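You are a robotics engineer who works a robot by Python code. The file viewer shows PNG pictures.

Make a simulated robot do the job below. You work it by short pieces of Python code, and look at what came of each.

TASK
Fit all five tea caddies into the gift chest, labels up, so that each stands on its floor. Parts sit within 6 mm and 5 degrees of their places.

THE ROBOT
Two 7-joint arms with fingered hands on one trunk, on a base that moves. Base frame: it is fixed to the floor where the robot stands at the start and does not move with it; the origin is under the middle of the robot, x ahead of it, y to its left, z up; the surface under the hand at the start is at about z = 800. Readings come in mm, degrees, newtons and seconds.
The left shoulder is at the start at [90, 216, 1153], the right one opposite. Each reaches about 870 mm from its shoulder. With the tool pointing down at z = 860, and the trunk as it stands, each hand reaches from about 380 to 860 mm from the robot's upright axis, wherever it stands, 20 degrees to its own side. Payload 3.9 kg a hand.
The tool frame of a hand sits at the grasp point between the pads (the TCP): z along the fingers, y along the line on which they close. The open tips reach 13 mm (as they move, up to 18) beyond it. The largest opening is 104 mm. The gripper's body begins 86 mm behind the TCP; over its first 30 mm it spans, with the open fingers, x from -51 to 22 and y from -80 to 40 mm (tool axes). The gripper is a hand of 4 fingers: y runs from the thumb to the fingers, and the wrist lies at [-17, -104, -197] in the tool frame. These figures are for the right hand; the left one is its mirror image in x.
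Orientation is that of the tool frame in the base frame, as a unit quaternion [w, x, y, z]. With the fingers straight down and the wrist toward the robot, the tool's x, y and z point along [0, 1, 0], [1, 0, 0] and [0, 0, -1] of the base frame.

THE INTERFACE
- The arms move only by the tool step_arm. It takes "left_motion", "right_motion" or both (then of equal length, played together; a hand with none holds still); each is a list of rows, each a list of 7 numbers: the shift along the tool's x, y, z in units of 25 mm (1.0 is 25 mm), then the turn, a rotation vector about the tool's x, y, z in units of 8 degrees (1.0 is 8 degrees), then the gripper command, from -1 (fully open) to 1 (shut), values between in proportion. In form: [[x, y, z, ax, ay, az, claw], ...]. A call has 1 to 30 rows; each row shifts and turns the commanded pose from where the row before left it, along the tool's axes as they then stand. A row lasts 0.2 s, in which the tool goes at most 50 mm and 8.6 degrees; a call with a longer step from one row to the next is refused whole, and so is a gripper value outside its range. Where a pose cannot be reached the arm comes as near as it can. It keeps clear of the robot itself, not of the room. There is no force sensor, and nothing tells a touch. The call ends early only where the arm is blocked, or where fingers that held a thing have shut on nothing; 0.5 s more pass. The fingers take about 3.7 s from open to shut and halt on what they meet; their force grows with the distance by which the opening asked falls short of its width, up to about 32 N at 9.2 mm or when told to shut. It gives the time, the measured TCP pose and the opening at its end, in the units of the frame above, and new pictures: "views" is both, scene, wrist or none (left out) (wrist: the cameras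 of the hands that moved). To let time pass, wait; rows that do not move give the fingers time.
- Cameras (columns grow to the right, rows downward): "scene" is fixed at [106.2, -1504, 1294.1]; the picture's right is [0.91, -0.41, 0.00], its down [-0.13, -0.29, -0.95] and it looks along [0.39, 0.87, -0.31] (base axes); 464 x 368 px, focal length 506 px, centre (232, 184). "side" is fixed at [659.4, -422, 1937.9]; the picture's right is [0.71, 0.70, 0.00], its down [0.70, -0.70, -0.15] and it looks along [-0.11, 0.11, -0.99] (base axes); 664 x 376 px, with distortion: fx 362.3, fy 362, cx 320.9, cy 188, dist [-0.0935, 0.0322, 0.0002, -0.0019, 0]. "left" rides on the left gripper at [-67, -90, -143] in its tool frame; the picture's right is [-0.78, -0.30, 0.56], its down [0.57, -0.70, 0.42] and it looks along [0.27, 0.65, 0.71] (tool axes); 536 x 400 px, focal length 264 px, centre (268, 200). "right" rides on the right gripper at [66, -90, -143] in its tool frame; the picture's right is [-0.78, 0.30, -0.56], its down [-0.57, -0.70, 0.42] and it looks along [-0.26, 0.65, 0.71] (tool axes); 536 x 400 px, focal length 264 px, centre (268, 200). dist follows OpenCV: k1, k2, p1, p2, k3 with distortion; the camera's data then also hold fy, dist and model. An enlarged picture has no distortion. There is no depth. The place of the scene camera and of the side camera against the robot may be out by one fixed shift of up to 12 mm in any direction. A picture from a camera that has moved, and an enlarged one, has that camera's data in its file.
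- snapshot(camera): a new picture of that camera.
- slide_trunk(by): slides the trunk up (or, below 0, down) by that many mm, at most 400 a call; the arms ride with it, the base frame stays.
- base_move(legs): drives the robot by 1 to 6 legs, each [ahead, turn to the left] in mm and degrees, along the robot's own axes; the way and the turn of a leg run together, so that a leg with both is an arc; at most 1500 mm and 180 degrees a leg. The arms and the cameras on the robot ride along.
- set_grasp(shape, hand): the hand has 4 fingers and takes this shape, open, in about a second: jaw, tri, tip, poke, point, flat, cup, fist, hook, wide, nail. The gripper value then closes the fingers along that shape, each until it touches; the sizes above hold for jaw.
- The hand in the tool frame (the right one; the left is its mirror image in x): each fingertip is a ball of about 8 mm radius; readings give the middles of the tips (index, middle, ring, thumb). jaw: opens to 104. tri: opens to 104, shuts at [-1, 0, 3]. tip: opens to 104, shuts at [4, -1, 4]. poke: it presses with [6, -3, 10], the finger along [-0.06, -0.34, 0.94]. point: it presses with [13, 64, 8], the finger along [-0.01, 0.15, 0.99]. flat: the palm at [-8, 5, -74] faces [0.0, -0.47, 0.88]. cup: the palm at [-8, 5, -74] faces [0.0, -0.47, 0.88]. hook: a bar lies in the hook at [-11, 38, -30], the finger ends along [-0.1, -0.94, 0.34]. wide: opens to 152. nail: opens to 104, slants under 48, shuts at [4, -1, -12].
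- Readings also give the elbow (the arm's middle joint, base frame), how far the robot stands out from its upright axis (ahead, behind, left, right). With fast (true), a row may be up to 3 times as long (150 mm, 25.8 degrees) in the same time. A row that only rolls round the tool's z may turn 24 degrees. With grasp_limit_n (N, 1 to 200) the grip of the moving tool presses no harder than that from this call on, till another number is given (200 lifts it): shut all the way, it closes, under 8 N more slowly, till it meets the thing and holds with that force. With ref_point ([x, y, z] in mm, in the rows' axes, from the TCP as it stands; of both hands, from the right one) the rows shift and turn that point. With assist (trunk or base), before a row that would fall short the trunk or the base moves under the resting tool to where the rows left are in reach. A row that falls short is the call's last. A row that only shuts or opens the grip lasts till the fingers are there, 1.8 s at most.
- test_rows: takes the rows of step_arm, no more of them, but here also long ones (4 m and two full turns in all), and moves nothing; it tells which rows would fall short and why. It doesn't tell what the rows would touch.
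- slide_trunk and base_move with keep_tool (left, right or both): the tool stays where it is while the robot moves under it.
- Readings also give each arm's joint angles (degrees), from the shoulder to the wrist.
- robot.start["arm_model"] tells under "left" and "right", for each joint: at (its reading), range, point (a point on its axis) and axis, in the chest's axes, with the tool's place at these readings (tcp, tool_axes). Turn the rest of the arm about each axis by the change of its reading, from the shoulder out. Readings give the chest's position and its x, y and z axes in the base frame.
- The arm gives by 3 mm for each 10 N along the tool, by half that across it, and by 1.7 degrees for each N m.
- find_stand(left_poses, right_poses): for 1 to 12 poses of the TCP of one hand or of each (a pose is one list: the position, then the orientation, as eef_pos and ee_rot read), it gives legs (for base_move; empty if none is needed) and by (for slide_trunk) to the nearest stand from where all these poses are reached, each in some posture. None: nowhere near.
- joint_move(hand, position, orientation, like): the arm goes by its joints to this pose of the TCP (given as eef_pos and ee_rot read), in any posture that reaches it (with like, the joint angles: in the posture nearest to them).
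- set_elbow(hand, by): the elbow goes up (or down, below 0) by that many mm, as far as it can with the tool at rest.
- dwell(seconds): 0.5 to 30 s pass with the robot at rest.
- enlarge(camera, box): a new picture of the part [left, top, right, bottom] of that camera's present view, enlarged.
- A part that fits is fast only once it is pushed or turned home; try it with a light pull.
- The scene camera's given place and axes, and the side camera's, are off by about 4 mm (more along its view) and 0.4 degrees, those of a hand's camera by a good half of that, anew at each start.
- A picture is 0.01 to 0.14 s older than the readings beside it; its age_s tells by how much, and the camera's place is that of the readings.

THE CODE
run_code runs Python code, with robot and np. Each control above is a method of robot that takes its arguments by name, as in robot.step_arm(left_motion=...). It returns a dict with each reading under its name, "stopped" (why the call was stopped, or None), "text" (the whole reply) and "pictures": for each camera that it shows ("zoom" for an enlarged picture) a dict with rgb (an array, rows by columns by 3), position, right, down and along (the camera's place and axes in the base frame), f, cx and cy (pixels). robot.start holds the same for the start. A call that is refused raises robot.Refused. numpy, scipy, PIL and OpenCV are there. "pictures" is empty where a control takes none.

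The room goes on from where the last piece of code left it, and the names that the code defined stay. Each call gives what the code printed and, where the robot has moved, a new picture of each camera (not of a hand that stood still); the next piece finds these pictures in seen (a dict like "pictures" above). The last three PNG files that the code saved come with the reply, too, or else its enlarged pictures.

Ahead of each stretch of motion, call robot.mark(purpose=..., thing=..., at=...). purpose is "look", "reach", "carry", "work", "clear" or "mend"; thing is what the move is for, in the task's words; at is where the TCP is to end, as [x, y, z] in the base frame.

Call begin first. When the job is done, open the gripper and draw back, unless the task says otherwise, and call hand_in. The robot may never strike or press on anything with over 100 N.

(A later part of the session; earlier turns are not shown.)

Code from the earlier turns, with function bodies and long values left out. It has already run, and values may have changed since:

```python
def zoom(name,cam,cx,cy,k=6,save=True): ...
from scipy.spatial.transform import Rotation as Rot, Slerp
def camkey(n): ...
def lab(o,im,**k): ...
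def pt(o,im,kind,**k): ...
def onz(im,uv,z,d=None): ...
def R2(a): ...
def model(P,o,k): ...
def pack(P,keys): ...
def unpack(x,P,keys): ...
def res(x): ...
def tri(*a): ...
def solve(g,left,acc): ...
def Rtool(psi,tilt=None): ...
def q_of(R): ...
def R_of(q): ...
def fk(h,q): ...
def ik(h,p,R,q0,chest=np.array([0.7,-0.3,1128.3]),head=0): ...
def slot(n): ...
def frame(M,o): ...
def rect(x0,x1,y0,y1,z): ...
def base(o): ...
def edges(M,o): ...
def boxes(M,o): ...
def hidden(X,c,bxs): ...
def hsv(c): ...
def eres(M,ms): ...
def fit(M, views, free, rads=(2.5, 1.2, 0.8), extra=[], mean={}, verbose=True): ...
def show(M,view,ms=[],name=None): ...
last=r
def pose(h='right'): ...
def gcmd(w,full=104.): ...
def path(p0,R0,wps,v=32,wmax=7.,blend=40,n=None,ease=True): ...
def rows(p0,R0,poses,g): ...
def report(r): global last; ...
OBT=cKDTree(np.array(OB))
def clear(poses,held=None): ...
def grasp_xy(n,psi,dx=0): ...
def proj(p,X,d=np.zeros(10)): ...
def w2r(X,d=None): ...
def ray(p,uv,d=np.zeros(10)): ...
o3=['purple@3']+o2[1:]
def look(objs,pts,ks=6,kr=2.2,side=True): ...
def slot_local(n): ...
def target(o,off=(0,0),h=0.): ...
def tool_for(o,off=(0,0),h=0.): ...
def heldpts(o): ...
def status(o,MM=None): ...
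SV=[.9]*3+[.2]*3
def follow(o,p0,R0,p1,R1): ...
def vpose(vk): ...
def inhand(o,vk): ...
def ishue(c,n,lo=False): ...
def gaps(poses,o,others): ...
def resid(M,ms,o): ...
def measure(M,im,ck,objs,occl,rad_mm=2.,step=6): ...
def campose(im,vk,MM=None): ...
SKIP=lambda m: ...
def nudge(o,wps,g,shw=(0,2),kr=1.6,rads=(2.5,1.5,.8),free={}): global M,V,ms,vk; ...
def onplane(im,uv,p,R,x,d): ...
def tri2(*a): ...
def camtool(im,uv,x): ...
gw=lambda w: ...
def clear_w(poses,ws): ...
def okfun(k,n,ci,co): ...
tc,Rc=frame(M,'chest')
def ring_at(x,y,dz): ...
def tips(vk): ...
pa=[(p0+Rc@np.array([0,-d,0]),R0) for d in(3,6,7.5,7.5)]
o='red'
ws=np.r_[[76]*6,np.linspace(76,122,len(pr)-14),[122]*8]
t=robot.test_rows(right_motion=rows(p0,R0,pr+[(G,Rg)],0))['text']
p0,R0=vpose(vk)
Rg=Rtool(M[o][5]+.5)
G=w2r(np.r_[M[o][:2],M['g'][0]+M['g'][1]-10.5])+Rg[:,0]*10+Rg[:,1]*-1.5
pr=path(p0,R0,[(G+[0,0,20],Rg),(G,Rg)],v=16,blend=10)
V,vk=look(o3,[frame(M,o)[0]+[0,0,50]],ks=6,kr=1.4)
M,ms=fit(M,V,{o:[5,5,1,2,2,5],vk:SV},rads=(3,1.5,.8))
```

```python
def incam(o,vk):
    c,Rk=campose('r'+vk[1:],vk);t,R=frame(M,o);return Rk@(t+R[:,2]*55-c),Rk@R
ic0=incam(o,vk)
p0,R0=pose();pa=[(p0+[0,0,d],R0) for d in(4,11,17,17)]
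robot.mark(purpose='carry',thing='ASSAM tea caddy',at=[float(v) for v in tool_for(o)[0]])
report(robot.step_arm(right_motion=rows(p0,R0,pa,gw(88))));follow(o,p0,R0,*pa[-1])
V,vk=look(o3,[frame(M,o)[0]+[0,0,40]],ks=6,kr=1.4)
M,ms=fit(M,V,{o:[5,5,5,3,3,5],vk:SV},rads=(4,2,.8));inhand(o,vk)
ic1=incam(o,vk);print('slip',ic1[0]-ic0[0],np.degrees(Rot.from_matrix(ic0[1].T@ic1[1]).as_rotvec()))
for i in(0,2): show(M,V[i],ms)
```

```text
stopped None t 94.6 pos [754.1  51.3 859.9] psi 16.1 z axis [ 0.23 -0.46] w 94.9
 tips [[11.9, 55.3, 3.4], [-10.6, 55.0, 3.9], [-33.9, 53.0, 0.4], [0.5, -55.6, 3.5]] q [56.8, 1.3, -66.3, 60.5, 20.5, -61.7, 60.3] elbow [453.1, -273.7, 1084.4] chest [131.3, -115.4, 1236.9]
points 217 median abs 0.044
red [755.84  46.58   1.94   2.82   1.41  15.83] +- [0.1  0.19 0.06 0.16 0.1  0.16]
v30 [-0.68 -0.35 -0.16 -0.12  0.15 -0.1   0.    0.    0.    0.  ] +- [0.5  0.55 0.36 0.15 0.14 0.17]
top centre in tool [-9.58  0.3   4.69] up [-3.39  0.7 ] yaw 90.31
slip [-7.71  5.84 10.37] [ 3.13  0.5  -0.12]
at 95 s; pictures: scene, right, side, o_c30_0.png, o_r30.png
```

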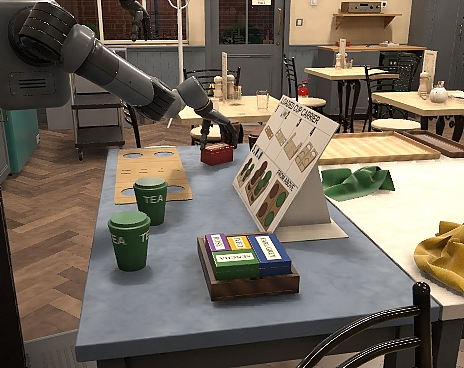

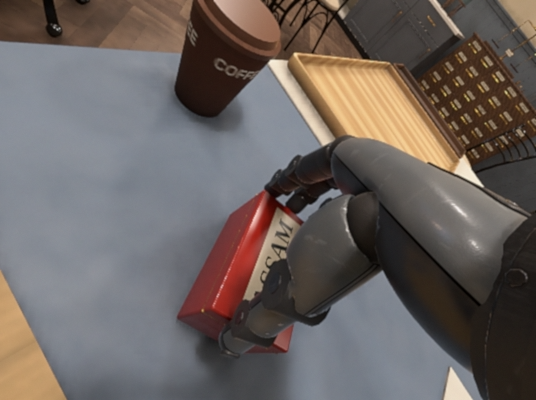

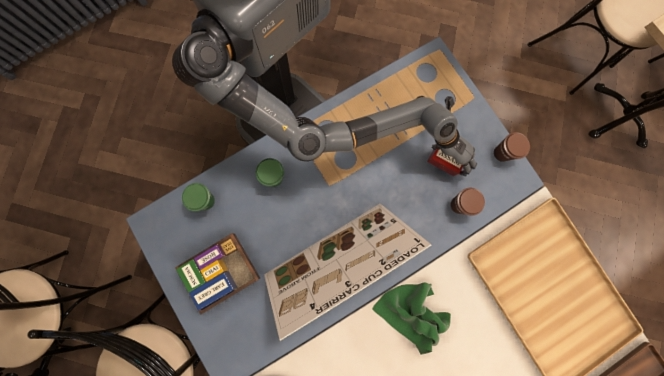

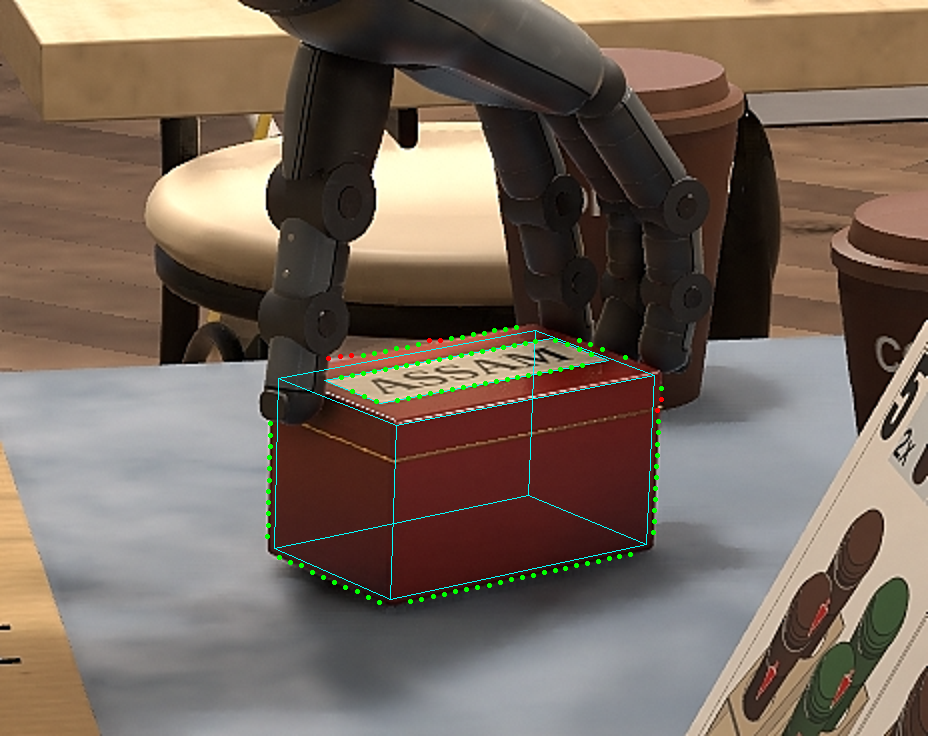

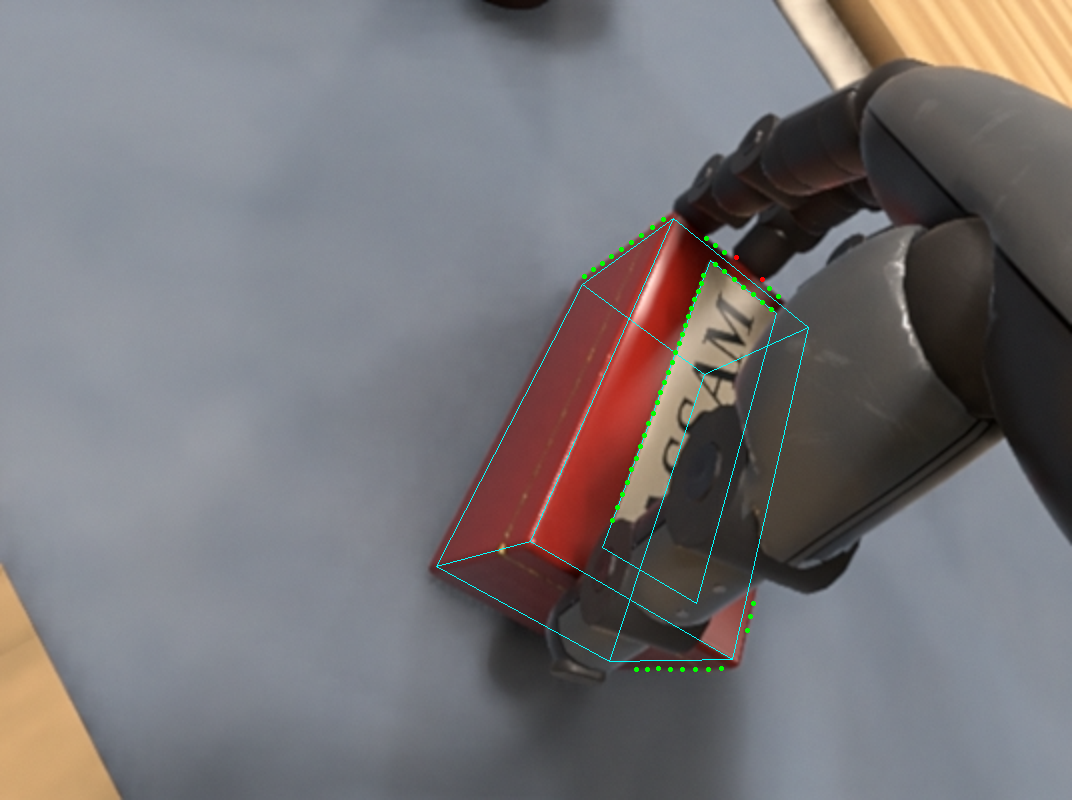

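```python
def Rt(psi,tl): return Rtool(psi)@Rot.from_euler('x',tl,degrees=True).as_matrix()
print('finger z minus thumb z',(Rt(0,4)@np.array([0,70,0]))[2])
ch=np.array(last['chest position']);qn=np.array(last['right_joint angles'])
Gx=np.r_[M[o][:2],851];sl=np.r_[target('red')[0][:2],876]
for ah in(0,60,80,100,120):
    for p,R in((Gx,Rt(105.8,4)),(np.array([590,-330,950.]),Rt(88,4)),(sl,Rt(76.4,4))):
        q,e,pts=ik('right',p,R,qn if p is Gx else np.array([-5,66,5,90,100,-85,-85.]),chest=ch+[ah,0,0]);print(ah,q.round(),round(e,1),pts[3].round(),np.linalg.norm(pts[5]-pts[1]).round(),'forearm-sign',OBT.query(np.linspace(pts[3],pts[5],12))[0].min().round())
print(clear_w([(Gx,Rt(105.8,4))],[84]))
print('table edge',onz('s_all',(267,438),798,M['side']),onz('s_base',(1130,283),798,M['side']),onz('s_all',(873,100),798,M['side']))
print(robot.find_stand(right_poses=[[float(v) for v in list(Gx)+q_of(Rt(105.8,4))],[float(v) for v in list(sl)+q_of(Rt(76.4,4))]])['text'])
```

```text
finger z minus thumb z -4.882953162088771
0 [ 76.  -9. -54.  21.  91. -65. -74.] 27.7 [ 467. -205. 1166.] 644.0 forearm-sign 180.0
0 [ 14.  56. -14. 121.  87. -85. -46.] 0.0 [ 291. -570. 1084.] 415.0 forearm-sign 182.0
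0 [ -6.  68.   8.  84. 101. -87. -87.] 0.0 [ 209. -608. 1130.] 547.0 forearm-sign 213.0
60 [ 61.  -5. -45.  45.  70. -72. -61.] 0.0 [ 518. -245. 1109.] 628.0 forearm-sign 161.0
60 [  2.  62.  -8. 133.  88. -81. -44.] 0.0 [ 299. -591. 1098.] 362.0 forearm-sign 196.0
60 [-22.  66.  20.  94. 102. -87. -88.] 0.0 [ 210. -605. 1132.] 517.0 forearm-sign 214.0
80 [ 57.  -1. -48.  56.  70. -72. -55.] 0.0 [ 535. -269. 1090.] 612.0 forearm-sign 161.0
80 [ -2.  63.  -5. 137.  89. -80. -43.] 0.0 [ 301. -596. 1104.] 344.0 forearm-sign 202.0
80 [-27.  64.  23.  97. 101. -88. -89.] 0.0 [ 212. -601. 1130.] 508.0 forearm-sign 213.0
100 [ 54.   3. -51.  64.  69. -72. -51.] 0.0 [ 551. -288. 1079.] 596.0 forearm-sign 160.0
100 [ -7.  64.  -2. 141.  89. -79. -43.] 0.0 [ 302. -599. 1109.] 327.0 forearm-sign 207.0
100 [-30.  62.  27. 100. 100. -89. -89.] 0.0 [ 214. -595. 1128.] 499.0 forearm-sign 211.0
120 [ 52.   6. -54.  71.  69. -71. -46.] 0.0 [ 568. -304. 1071.] 581.0 forearm-sign 151.0
120 [ -9.  86.  -4. 142. 101. -61. -46.] 8.9 [ 330. -627. 1209.] 320.0 forearm-sign 203.0
120 [-34.  60.  30. 102. 100. -90. -90.] 0.0 [ 217. -588. 1126.] 490.0 forearm-sign 209.0
[64.]
table edge [ 168.7  -811.46  798.  ] [390.93 118.11 798.  ] [478.29 367.8  798.  ]
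legs: [[0.0, 26.6], [167.7, 0.0], [0.0, -26.6]]
by: -100.0
at 95 s; pictures: scene, side
```

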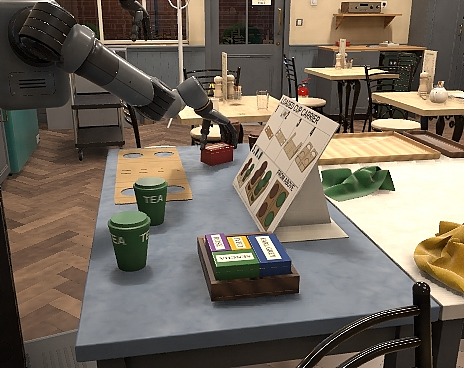

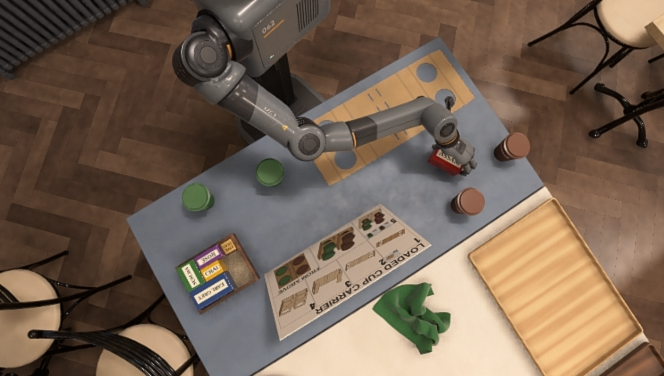

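```python
p0,R0=pose()
robot.mark(purpose='mend',thing='ASSAM tea caddy',at=[float(v) for v in Gx])
report(robot.step_arm(right_motion=rows(p0,R0,[(p0+[0,0,-4],R0)],gw(88))+[[0]*6+[gw(112)]]+rows(p0,R0,[(p0+[0,0,d],R0) for d in(10,24,32)],gw(112))))
r=robot.base_move(legs=[[80,0]],keep_tool='right');report(r);print(r['robot x, y, heading'])
M[o][2:5]=0
V,vk=look(o3,[frame(M,o)[0]+[0,0,40]],ks=6,kr=1.4)
M,ms=fit(M,V,{o:[5,5,0,0,0,5],vk:[2,2,2,.3,.3,.3]},rads=(4,2,.8));inhand(o,vk)
show(M,V[2],ms)
```

```text
stopped None t 96.8 pos [753.3  52.1 888.8] psi 16.01 z axis [ 0.27 -0.21] w 109.2
 tips [[12.7, 59.9, 2.5], [-10.4, 64.0, 2.6], [-34.8, 63.0, -1.5], [-1.0, -64.5, -1.8]] q [57.7, 2.5, -64.1, 64.6, 21.1, -65.6, 59.2] elbow [456.7, -274.5, 1088.9] chest [131.3, -115.4, 1236.9]
stopped None t 99.2 pos [753.4  52.2 889. ] psi 16.1 z axis [ 0.27 -0.21] w 109.2
 tips [[12.7, 59.9, 2.5], [-10.4, 64.0, 2.6], [-34.8, 63.0, -1.5], [-1.0, -64.5, -1.8]] q [49.5, 7.2, -67.3, 84.1, 14.1, -76.1, 66.0] elbow [517.2, -313.1, 1054.2] chest [210.7, -115.6, 1237.6]
[214.7, -115.0, 0.2]
points 260 median abs 0.046
red [756.07  45.16   0.     0.     0.    16.1 ] +- [0.06 0.06 0.14]
v31 [-1.22  0.05 -0.33 -0.19  0.03 -0.1   0.    0.    0.    0.  ] +- [0.8  0.93 0.4  0.22 0.2  0.21]
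top centre in tool [-9.08  0.04 35.53] up [-0.14  0.36] yaw 90.05
at 99 s; pictures: scene, right, left, side, o_r31.png
```

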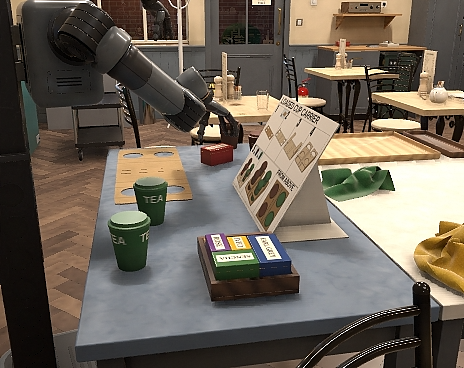

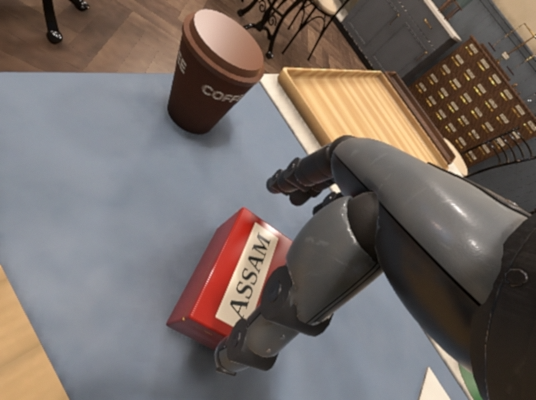

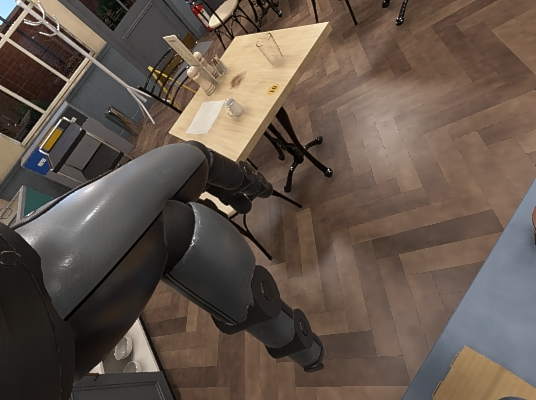

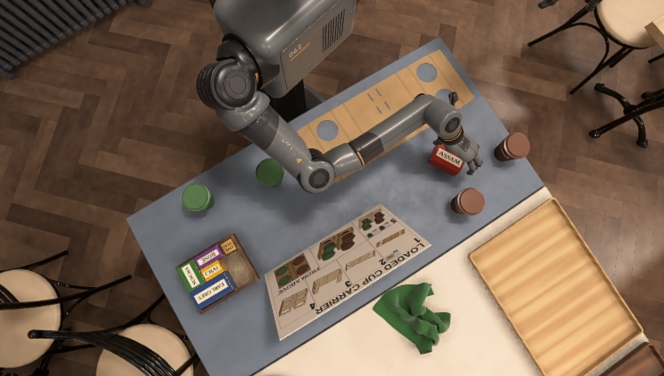

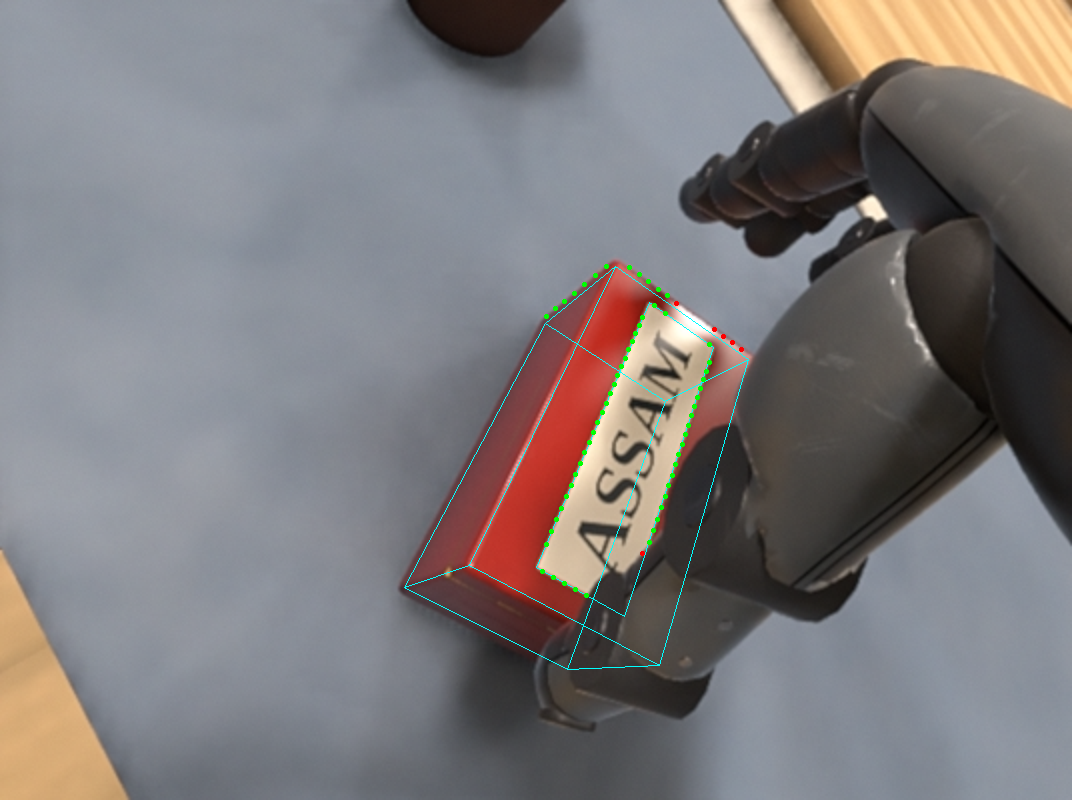

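```python
p0,R0=vpose(vk);Rg=Rt(M[o][5]+90+1.2,4);G=w2r(np.r_[M[o][:2],M['g'][0]+M['g'][1]-4.8])
pr=path(p0,R0,[(G+[0,0,34],Rg),(G+[0,0,14],Rg)],v=20,wmax=7.5,blend=12)
print(len(pr),clear_w(pr,np.maximum(82,112-5.6*np.arange(len(pr)))))
sl=np.r_[target('red')[0][:2],876];Rs=Rt(77.6,4)
t=robot.test_rows(right_motion=rows(p0,R0,pr+[(G,Rg),(G+[0,0,60],Rg),(np.array([615,-230,915.]),Rt(95,4)),(sl+[0,20,60],Rs),(sl,Rs)],0))['text'];print(t)
if 'short' not in t:
    report(robot.step_arm(right_motion=rows(p0,R0,pr+[pr[-1]],gw(82))));print(G)
    V,vk=look(o3,[frame(M,o)[0]+[0,0,45]],ks=6,kr=1.4,side=False)
    M,ms=fit(M,V,{o:[1,1,0,0,0,1],vk:[2,2,2,.3,.3,.3]},rads=(4,2,.8));inhand(o,vk)
    for v in V: show(M,v,ms)
```

```text
16 [36. 41. 47. 53. 59. 65. 71. 78. 81. 79. 78. 75. 69. 65. 63. 63.]
every row is in reach
right fingertips at the last pose, as now bent (base frame): [[536.0, -593.0, 872.0], [560.0, -594.0, 872.0], [583.0, -600.0, 875.0], [521.0, -716.0, 885.0]]
stopped None t 102.7 pos [757.8  44.2 862.3] psi 107.28 z axis [ 0.86 -4.15] w 83.3
 tips [[10.8, 48.6, 3.6], [-11.0, 49.1, 3.2], [-33.0, 49.2, 1.0], [-0.1, -50.1, 3.2]] q [65.6, 7.0, -62.9, 58.6, 87.4, -65.6, -53.7] elbow [561.6, -289.9, 1128.7] chest [211.0, -115.4, 1237.6]
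[755.65  44.79 848.3 ]
points 190 median abs 0.042
red [756.    44.96   0.     0.     0.    16.19] +- [0.13 0.17 0.25]
v32 [ 1.28  0.54  0.74 -0.   -0.08 -0.02  0.    0.    0.    0.  ] +- [0.8  0.84 0.83 0.25 0.23 0.23]
top centre in tool [3.62 1.14 9.19] up [ 0.36 -4.17] yaw -178.96
at 103 s; pictures: scene, right, side, o_c32_0.png, o_r32.png
```

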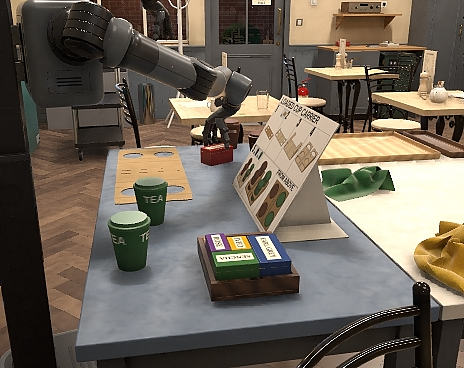

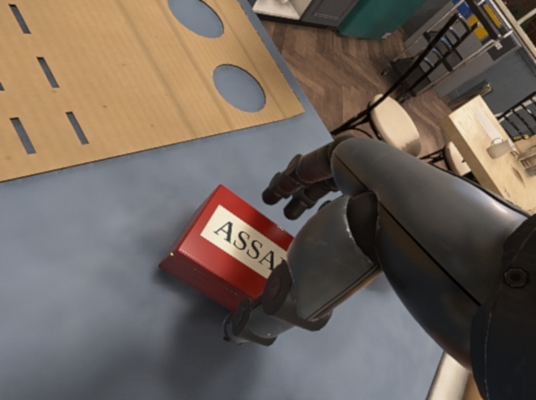

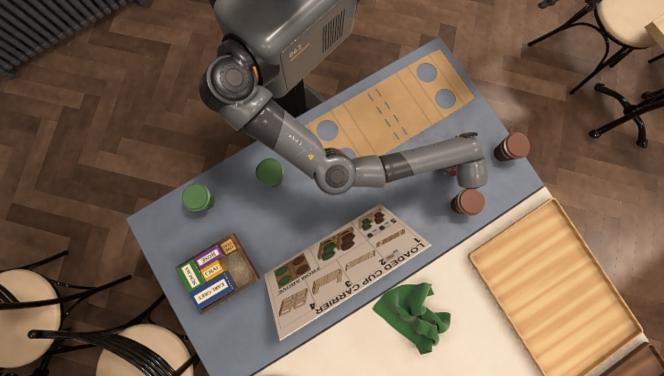

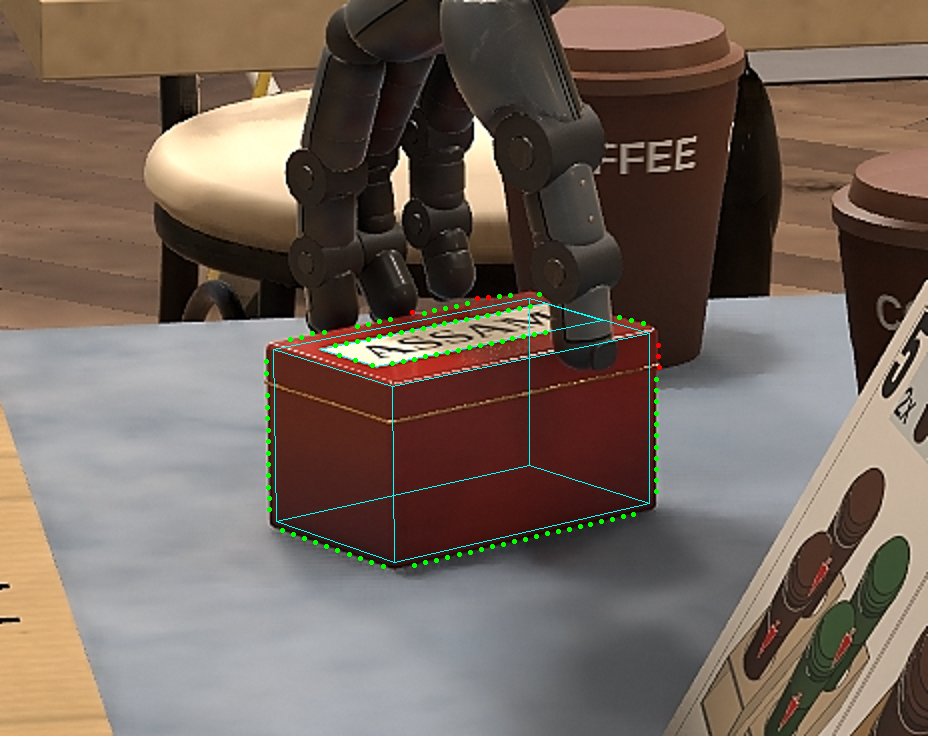

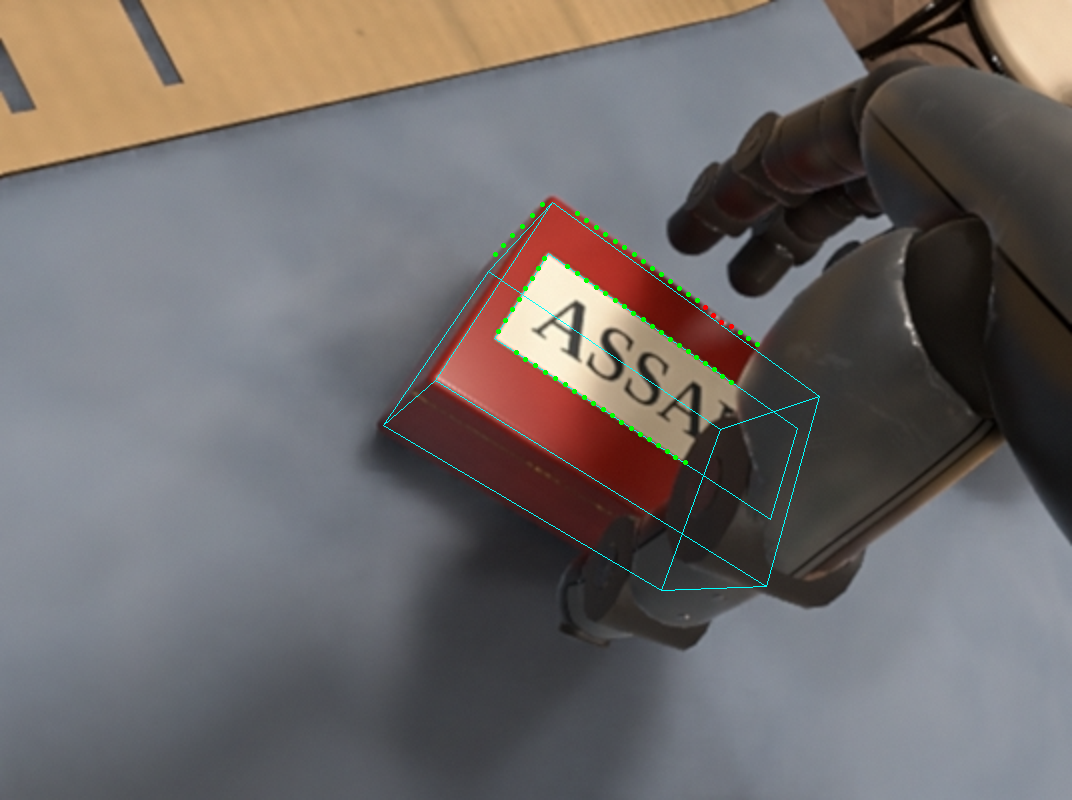

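```python
p0,R0=vpose(vk);G=w2r(np.r_[M[o][:2],M['g'][0]+M['g'][1]-5.0])+Rg[:,0]*-1
pr=path(p0,R0,[(G,Rg)],n=3)
report(robot.step_arm(right_motion=rows(p0,R0,pr,gw(76))+[[0]*6+[gw(47)]]*2,grasp_limit_n=18));print(p0,G)
V,vk=look(o3,[frame(M,o)[0]+[0,0,45]],ks=6,kr=1.4,side=False)
M,ms=fit(M,V,{o:[3,3,.5,1,1,3],vk:[2,2,2,.3,.3,.3]},rads=(3,1.5,.8));inhand(o,vk);ic0=incam(o,vk)
def tips_on(o,vk):
    p,R=vpose(vk);t,Ro=frame(M,o);T=(np.array(last['right_fingertips'])@R.T+p-w2r(t))@Ro;T[:,2]-=M['g'][1];print('tips on caddy\n',T)
tips_on(o,vk)
for v in V: show(M,v,ms)
```

```text
stopped None t 104.7 pos [754.2  42.7 847.4] psi 107.15 z axis [ 1.24 -3.64] w 53.2
 tips [[9.6, 34.6, 3.7], [-10.6, 35.2, 4.3], [-32.2, 33.7, -0.6], [-0.8, -35.1, 3.1]] q [64.1, 6.6, -63.4, 58.1, 86.7, -64.1, -54.7] elbow [559.4, -291.1, 1120.8] chest [211.0, -115.5, 1237.6]
[759.24  45.23 862.33] [756.54  44.89 848.1 ]
points 181 median abs 0.037
red [755.85  44.98   0.1    0.14  -0.04  15.68] +- [0.46 1.08 0.3  0.18 0.12 0.29]
v33 [ 0.16  1.34 -0.09  0.11 -0.01  0.03  0.    0.    0.    0.  ] +- [0.95 0.72 1.01 0.22 0.24 0.24]
top centre in tool [-0.59  2.16 -6.35] up [-0.1  -4.05] yaw -178.57
tips on caddy
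 [[-10.96  31.38 -12.33]
 [  9.22  32.44 -12.93]
 [ 30.83  31.84  -7.9 ]
 [  1.17 -37.82  -6.79]]
at 105 s; pictures: scene, right, side, o_c33_0.png, o_r33.png
```

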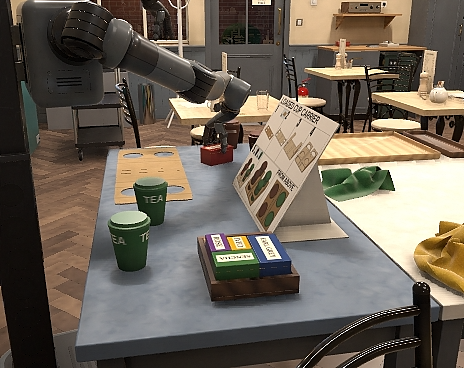

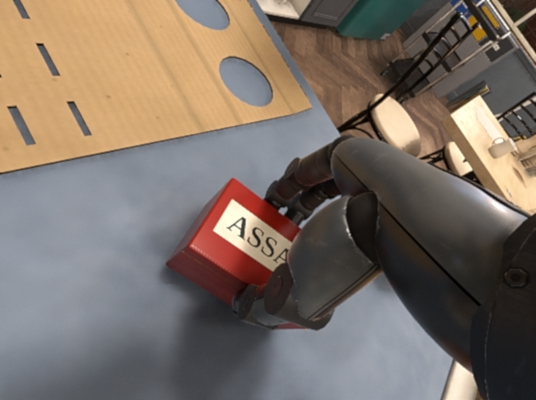

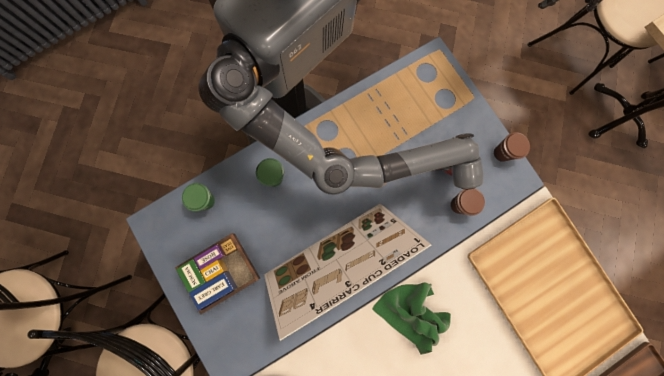

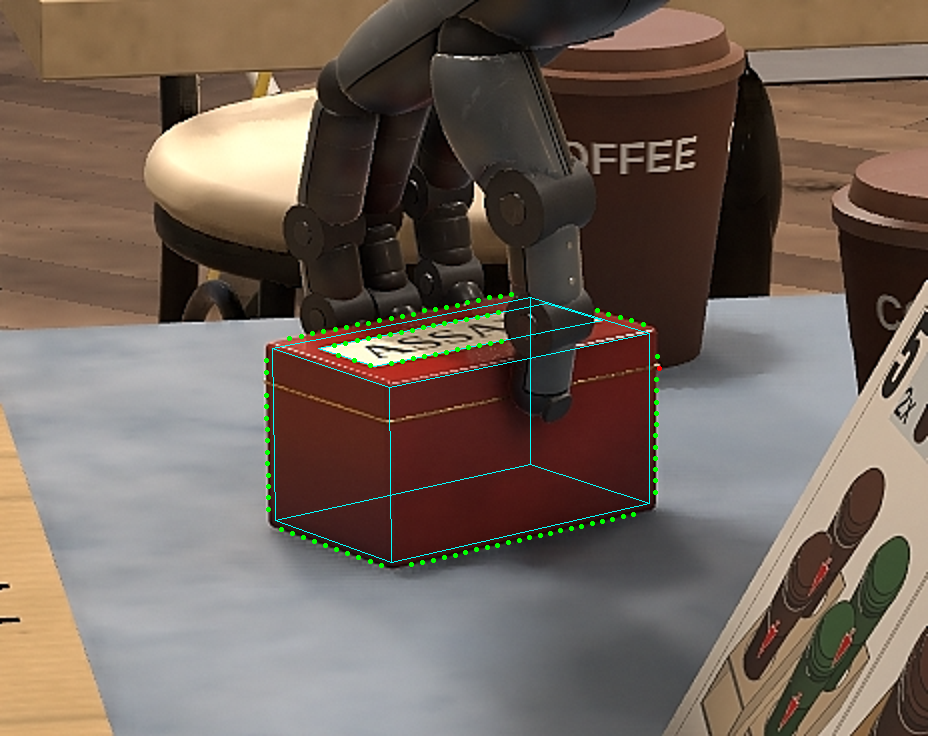

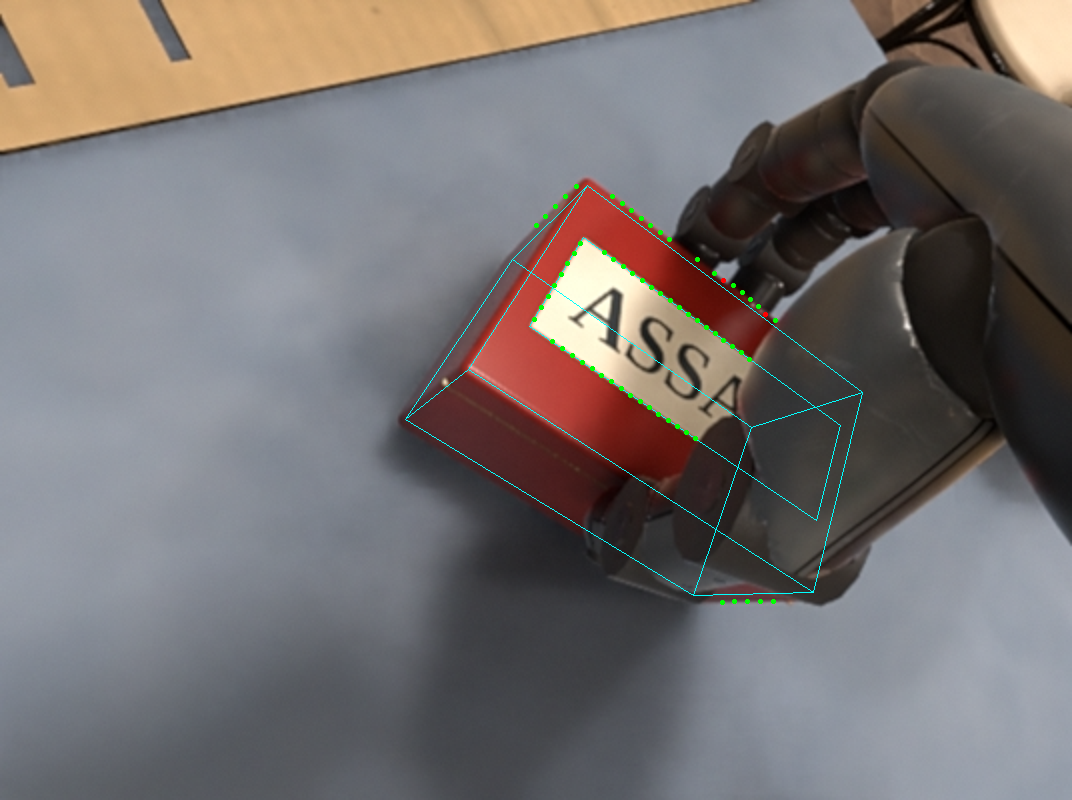

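```python
p0,R0=pose();p1,R1=tool_for(o,(6,8),42);zc=p0[2]+80
Rm=Slerp([0,1],Rot.from_matrix([R0,R1]))(.45).as_matrix()
pr=path(p0,R0,[(p0+[0,0,55],R0),((622,-235,zc),Rm),((p1[0]+3,p1[1]+8,zc),R1),(p1,R1)],v=31,blend=45)
gp=gaps(pr,o,[b for b in o3 if b!=o]);cl=clear(pr,heldpts(o));print(len(pr),cl,gp)
rr=rows(p0,R0,pr+[pr[-1]],gw(47));t=robot.test_rows(right_motion=rr)['text'];print(t)
if 'short' not in t and gp.min()>6 and cl.min()>25:
    robot.mark(purpose='carry',thing='ASSAM tea caddy',at=[float(v) for v in tool_for(o,(0,0),16)[0]])
    report(robot.step_arm(right_motion=rr));print(p1);follow(o,p0,R0,p1,R1)
    V,vk=look(o3,[frame(M,o)[0]+[-5,-10,20]],ks=4.5,kr=1.4)
    M,ms=fit(M,V,{o:[5,5,5,3,3,3],vk:[2,2,2,.3,.3,.3]},rads=(6,3,1.2,.8));status(o);inhand(o,vk)
    ic1=incam(o,vk);print('slip',ic1[0]-ic0[0],np.degrees(Rot.from_matrix(ic0[1].T@ic1[1]).as_rotvec()))
    for v in V: show(M,v,ms)
```

```text
28 [54. 50. 49. 50. 60. 79. 85. 72. 61. 39. 38. 44. 48. 49. 48. 47. 46. 45. 44. 43. 42. 42. 41. 40. 40. 38. 34. 32.] [640. 640. 630. 604. 575. 546. 516. 487. 458. 429. 400. 371. 342. 312. 282. 252. 223. 193. 164. 135. 107.  80.  57.  42.  35.  16.  10.   9.]
every row is in reach
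right fingertips at the last pose, as now bent (base frame): [[540.0, -612.0, 896.0], [560.0, -616.0, 896.0], [581.0, -621.0, 900.0], [535.0, -682.0, 902.0]]
stopped None t 110.9 pos [ 542.9 -647.1  901.2] psi 77.93 z axis [-0.55 -4.09] w 52.5
 tips [[9.6, 34.6, 3.7], [-10.6, 35.2, 4.3], [-32.2, 33.7, -0.6], [-0.8, -35.1, 3.1]] q [13.2, 113.1, -52.3, 95.5, 154.2, -59.1, -113.1] elbow [304.8, -612.2, 1334.0] chest [210.9, -116.0, 1237.4]
[ 540.72 -647.67  900.31]
points 1028 median abs 0.064
red [ 543.71 -646.95   53.32   -0.21   -0.5   -13.52] +- [0.13 0.18 0.07 0.18 0.13 0.16]
v34 [ 0.83  1.78  1.6  -0.12  0.04 -0.02  0.    0.    0.    0.  ] +- [0.33 0.27 0.17 0.08 0.1  0.05]
red off [7.22 7.51] h 42.32 yaw 0.04 lean [-0.54  0.09] x [-22.11  76.5 ] y [37.99 96.85]
top centre in tool [ 1.41 -0.73 -6.61] up [ 0.29 -3.94] yaw -178.45
slip [-0.65 -0.34  0.42] [-0.25 -0.48  0.  ]
at 111 s; pictures: scene, right, side, o_c34_0.png, o_s34_0.png, o_r34.png
```

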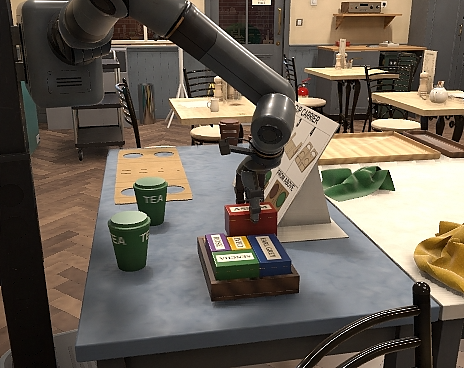

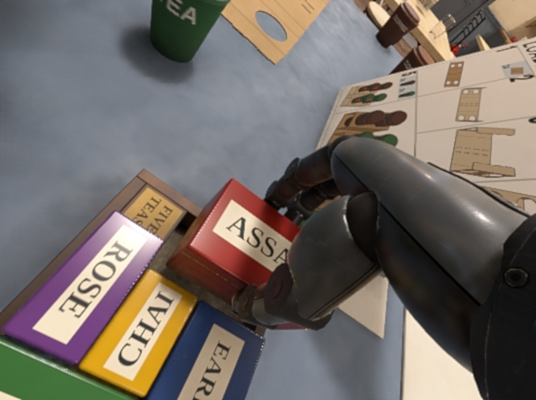

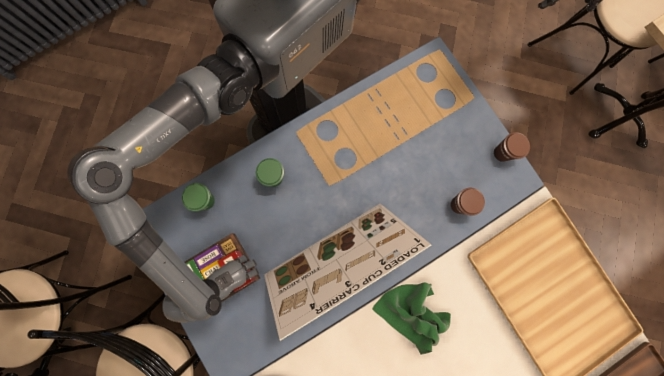

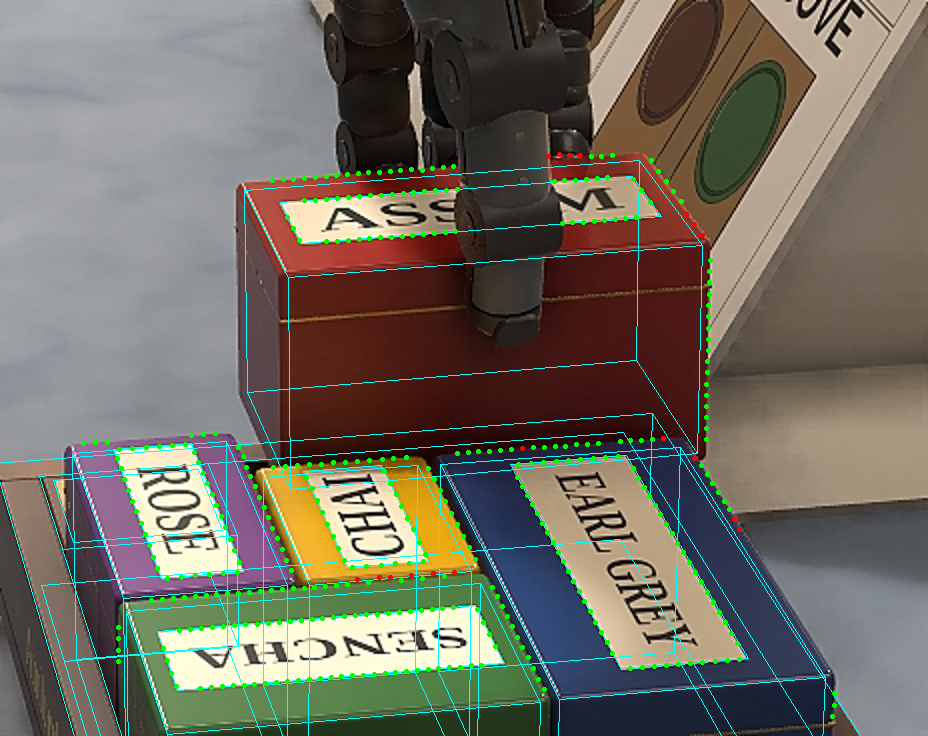

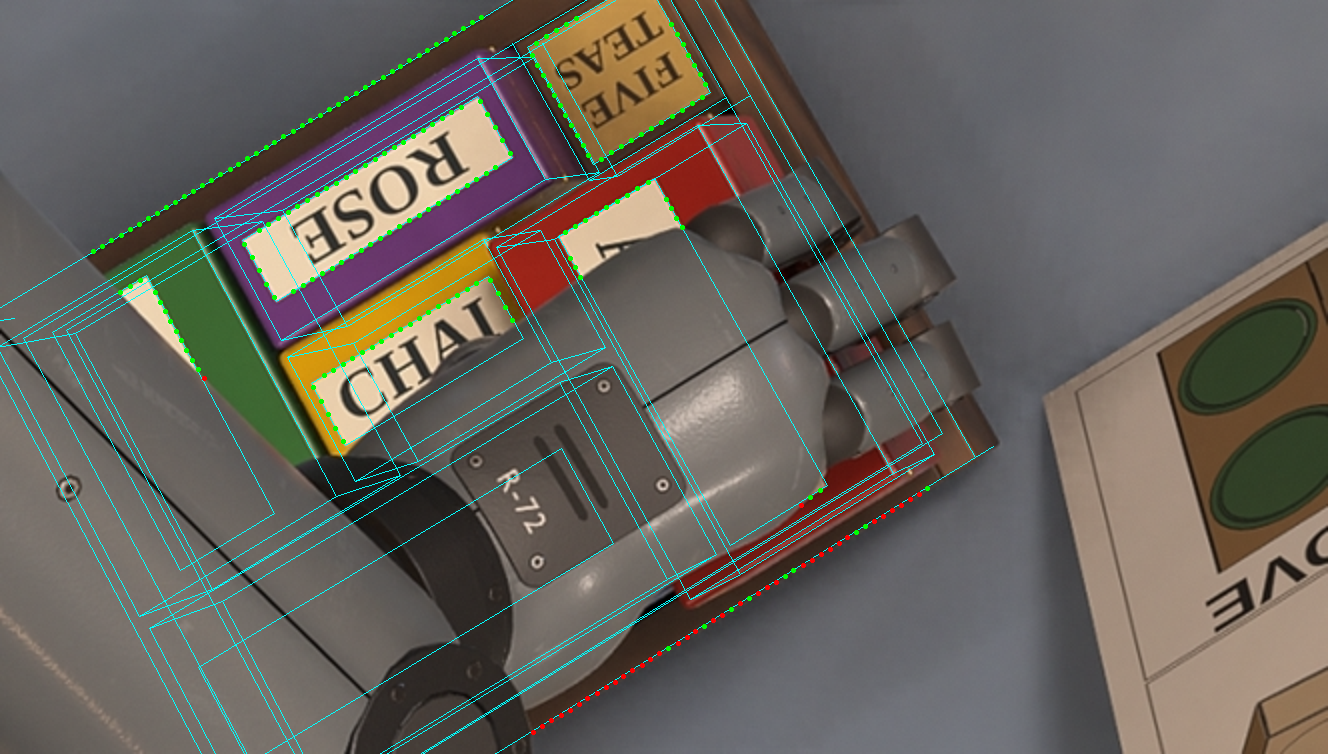

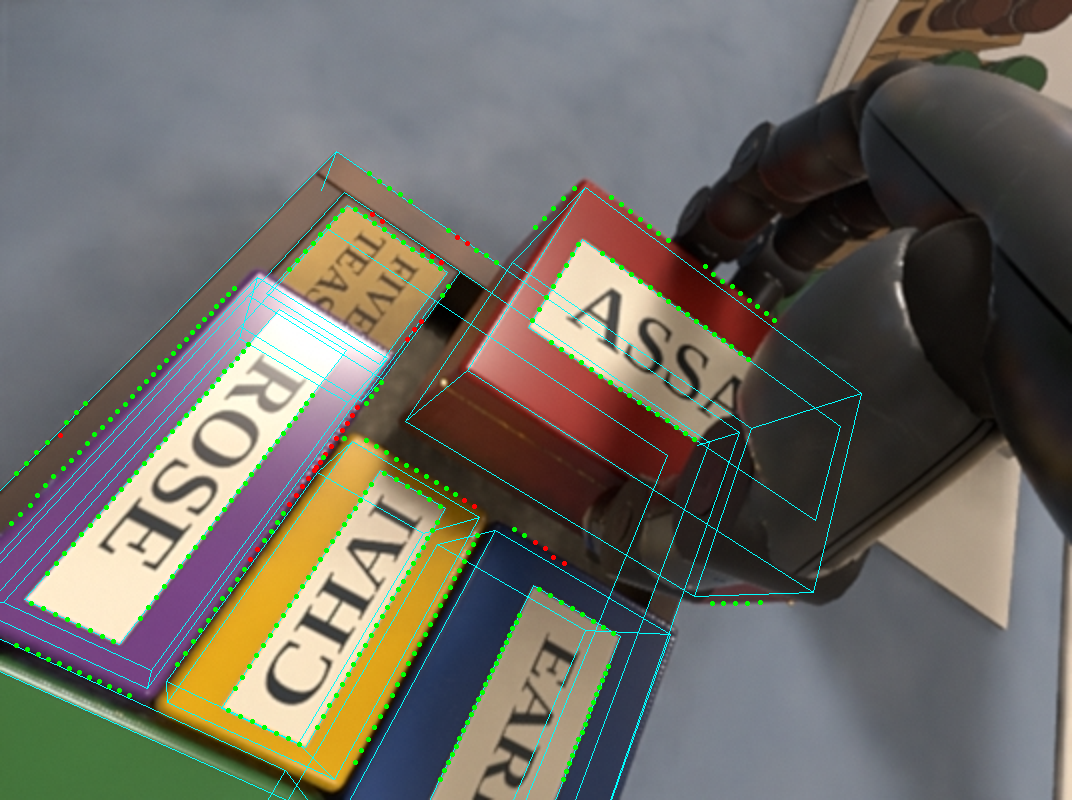

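```python
SV=[2,2,2,.3,.3,.3]
nudge(o,[((3.5,3.5),37.5),((.15,-.3),32.5)],gw(47),kr=1.4,shw=(0,2));resid(M,ms,o)
```

```text
stopped None t 111.8 pos [ 534.2 -653.   891.8] psi 77.95 z axis [-1.08 -3.69] w 52.5
 tips [[9.6, 34.6, 3.7], [-10.6, 35.2, 4.3], [-32.2, 33.7, -0.6], [-0.8, -35.1, 3.1]] q [12.5, 112.0, -53.1, 93.9, 154.3, -59.6, -114.6] elbow [308.1, -611.7, 1329.9] chest [211.0, -115.9, 1237.4]
aim [ 534.63 -653.22  891.39]
points 1042 median abs 0.06
red [ 535.   -653.57   44.11   -0.04   -0.04  -13.51] +- [0.13 0.19 0.07 0.18 0.13 0.16]
v35 [ 0.74  1.47 -0.14  0.01  0.01 -0.17  0.    0.    0.    0.  ] +- [0.34 0.26 0.15 0.08 0.1  0.06]
red off [ 0.31 -0.97] h 33.11 yaw 0.05 lean [-0.05  0.03] x [-29.03  69.59] y [29.5  88.38]
top centre in tool [ 0.36 -0.24 -5.53] up [ 0.44 -3.76] yaw -178.66
   c35_0 0 lab 23 mean -0.02 first 0.00 last -0.04
   c35_0 1 lab 3 mean -0.14 first -0.14 last -0.14
   c35_0 2 lab 23 mean -0.03 first -0.01 last -0.08
   c35_0 3 lab 3 mean -0.01 first -0.01 last -0.01
   c35_0 5 sil 9 mean 0.11 first -0.18 last 0.27
   c35_0 6 sil 27 mean 0.03 first 0.11 last -0.09
   c35_0 9 sil 12 mean -0.05 first -0.05 last -0.10
   s35_0 0 lab 3 mean 0.03 first 0.03 last 0.03
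   s35_0 1 lab 4 mean 0.28 first 0.36 last 0.40
   s35_0 2 lab 4 mean -0.04 first -0.04 last -0.05
   s35_0 3 lab 9 mean -0.05 first -0.11 last 0.00
   r35 0 lab 16 mean 0.03 first -0.03 last 0.11
   r35 2 lab 17 mean 0.10 first 0.06 last 0.08
   r35 3 lab 8 mean 0.03 first 0.07 last 0.03
   r35 6 sil 16 mean -0.12 first -0.17 last -0.13
   r35 9 sil 4 mean 0.02 first 0.03 last 0.05
   r35 11 sil 5 mean 0.07 first 0.11 last 0.04
at 112 s; pictures: scene, right, side, o_c35_0.png, o_r35.png
```

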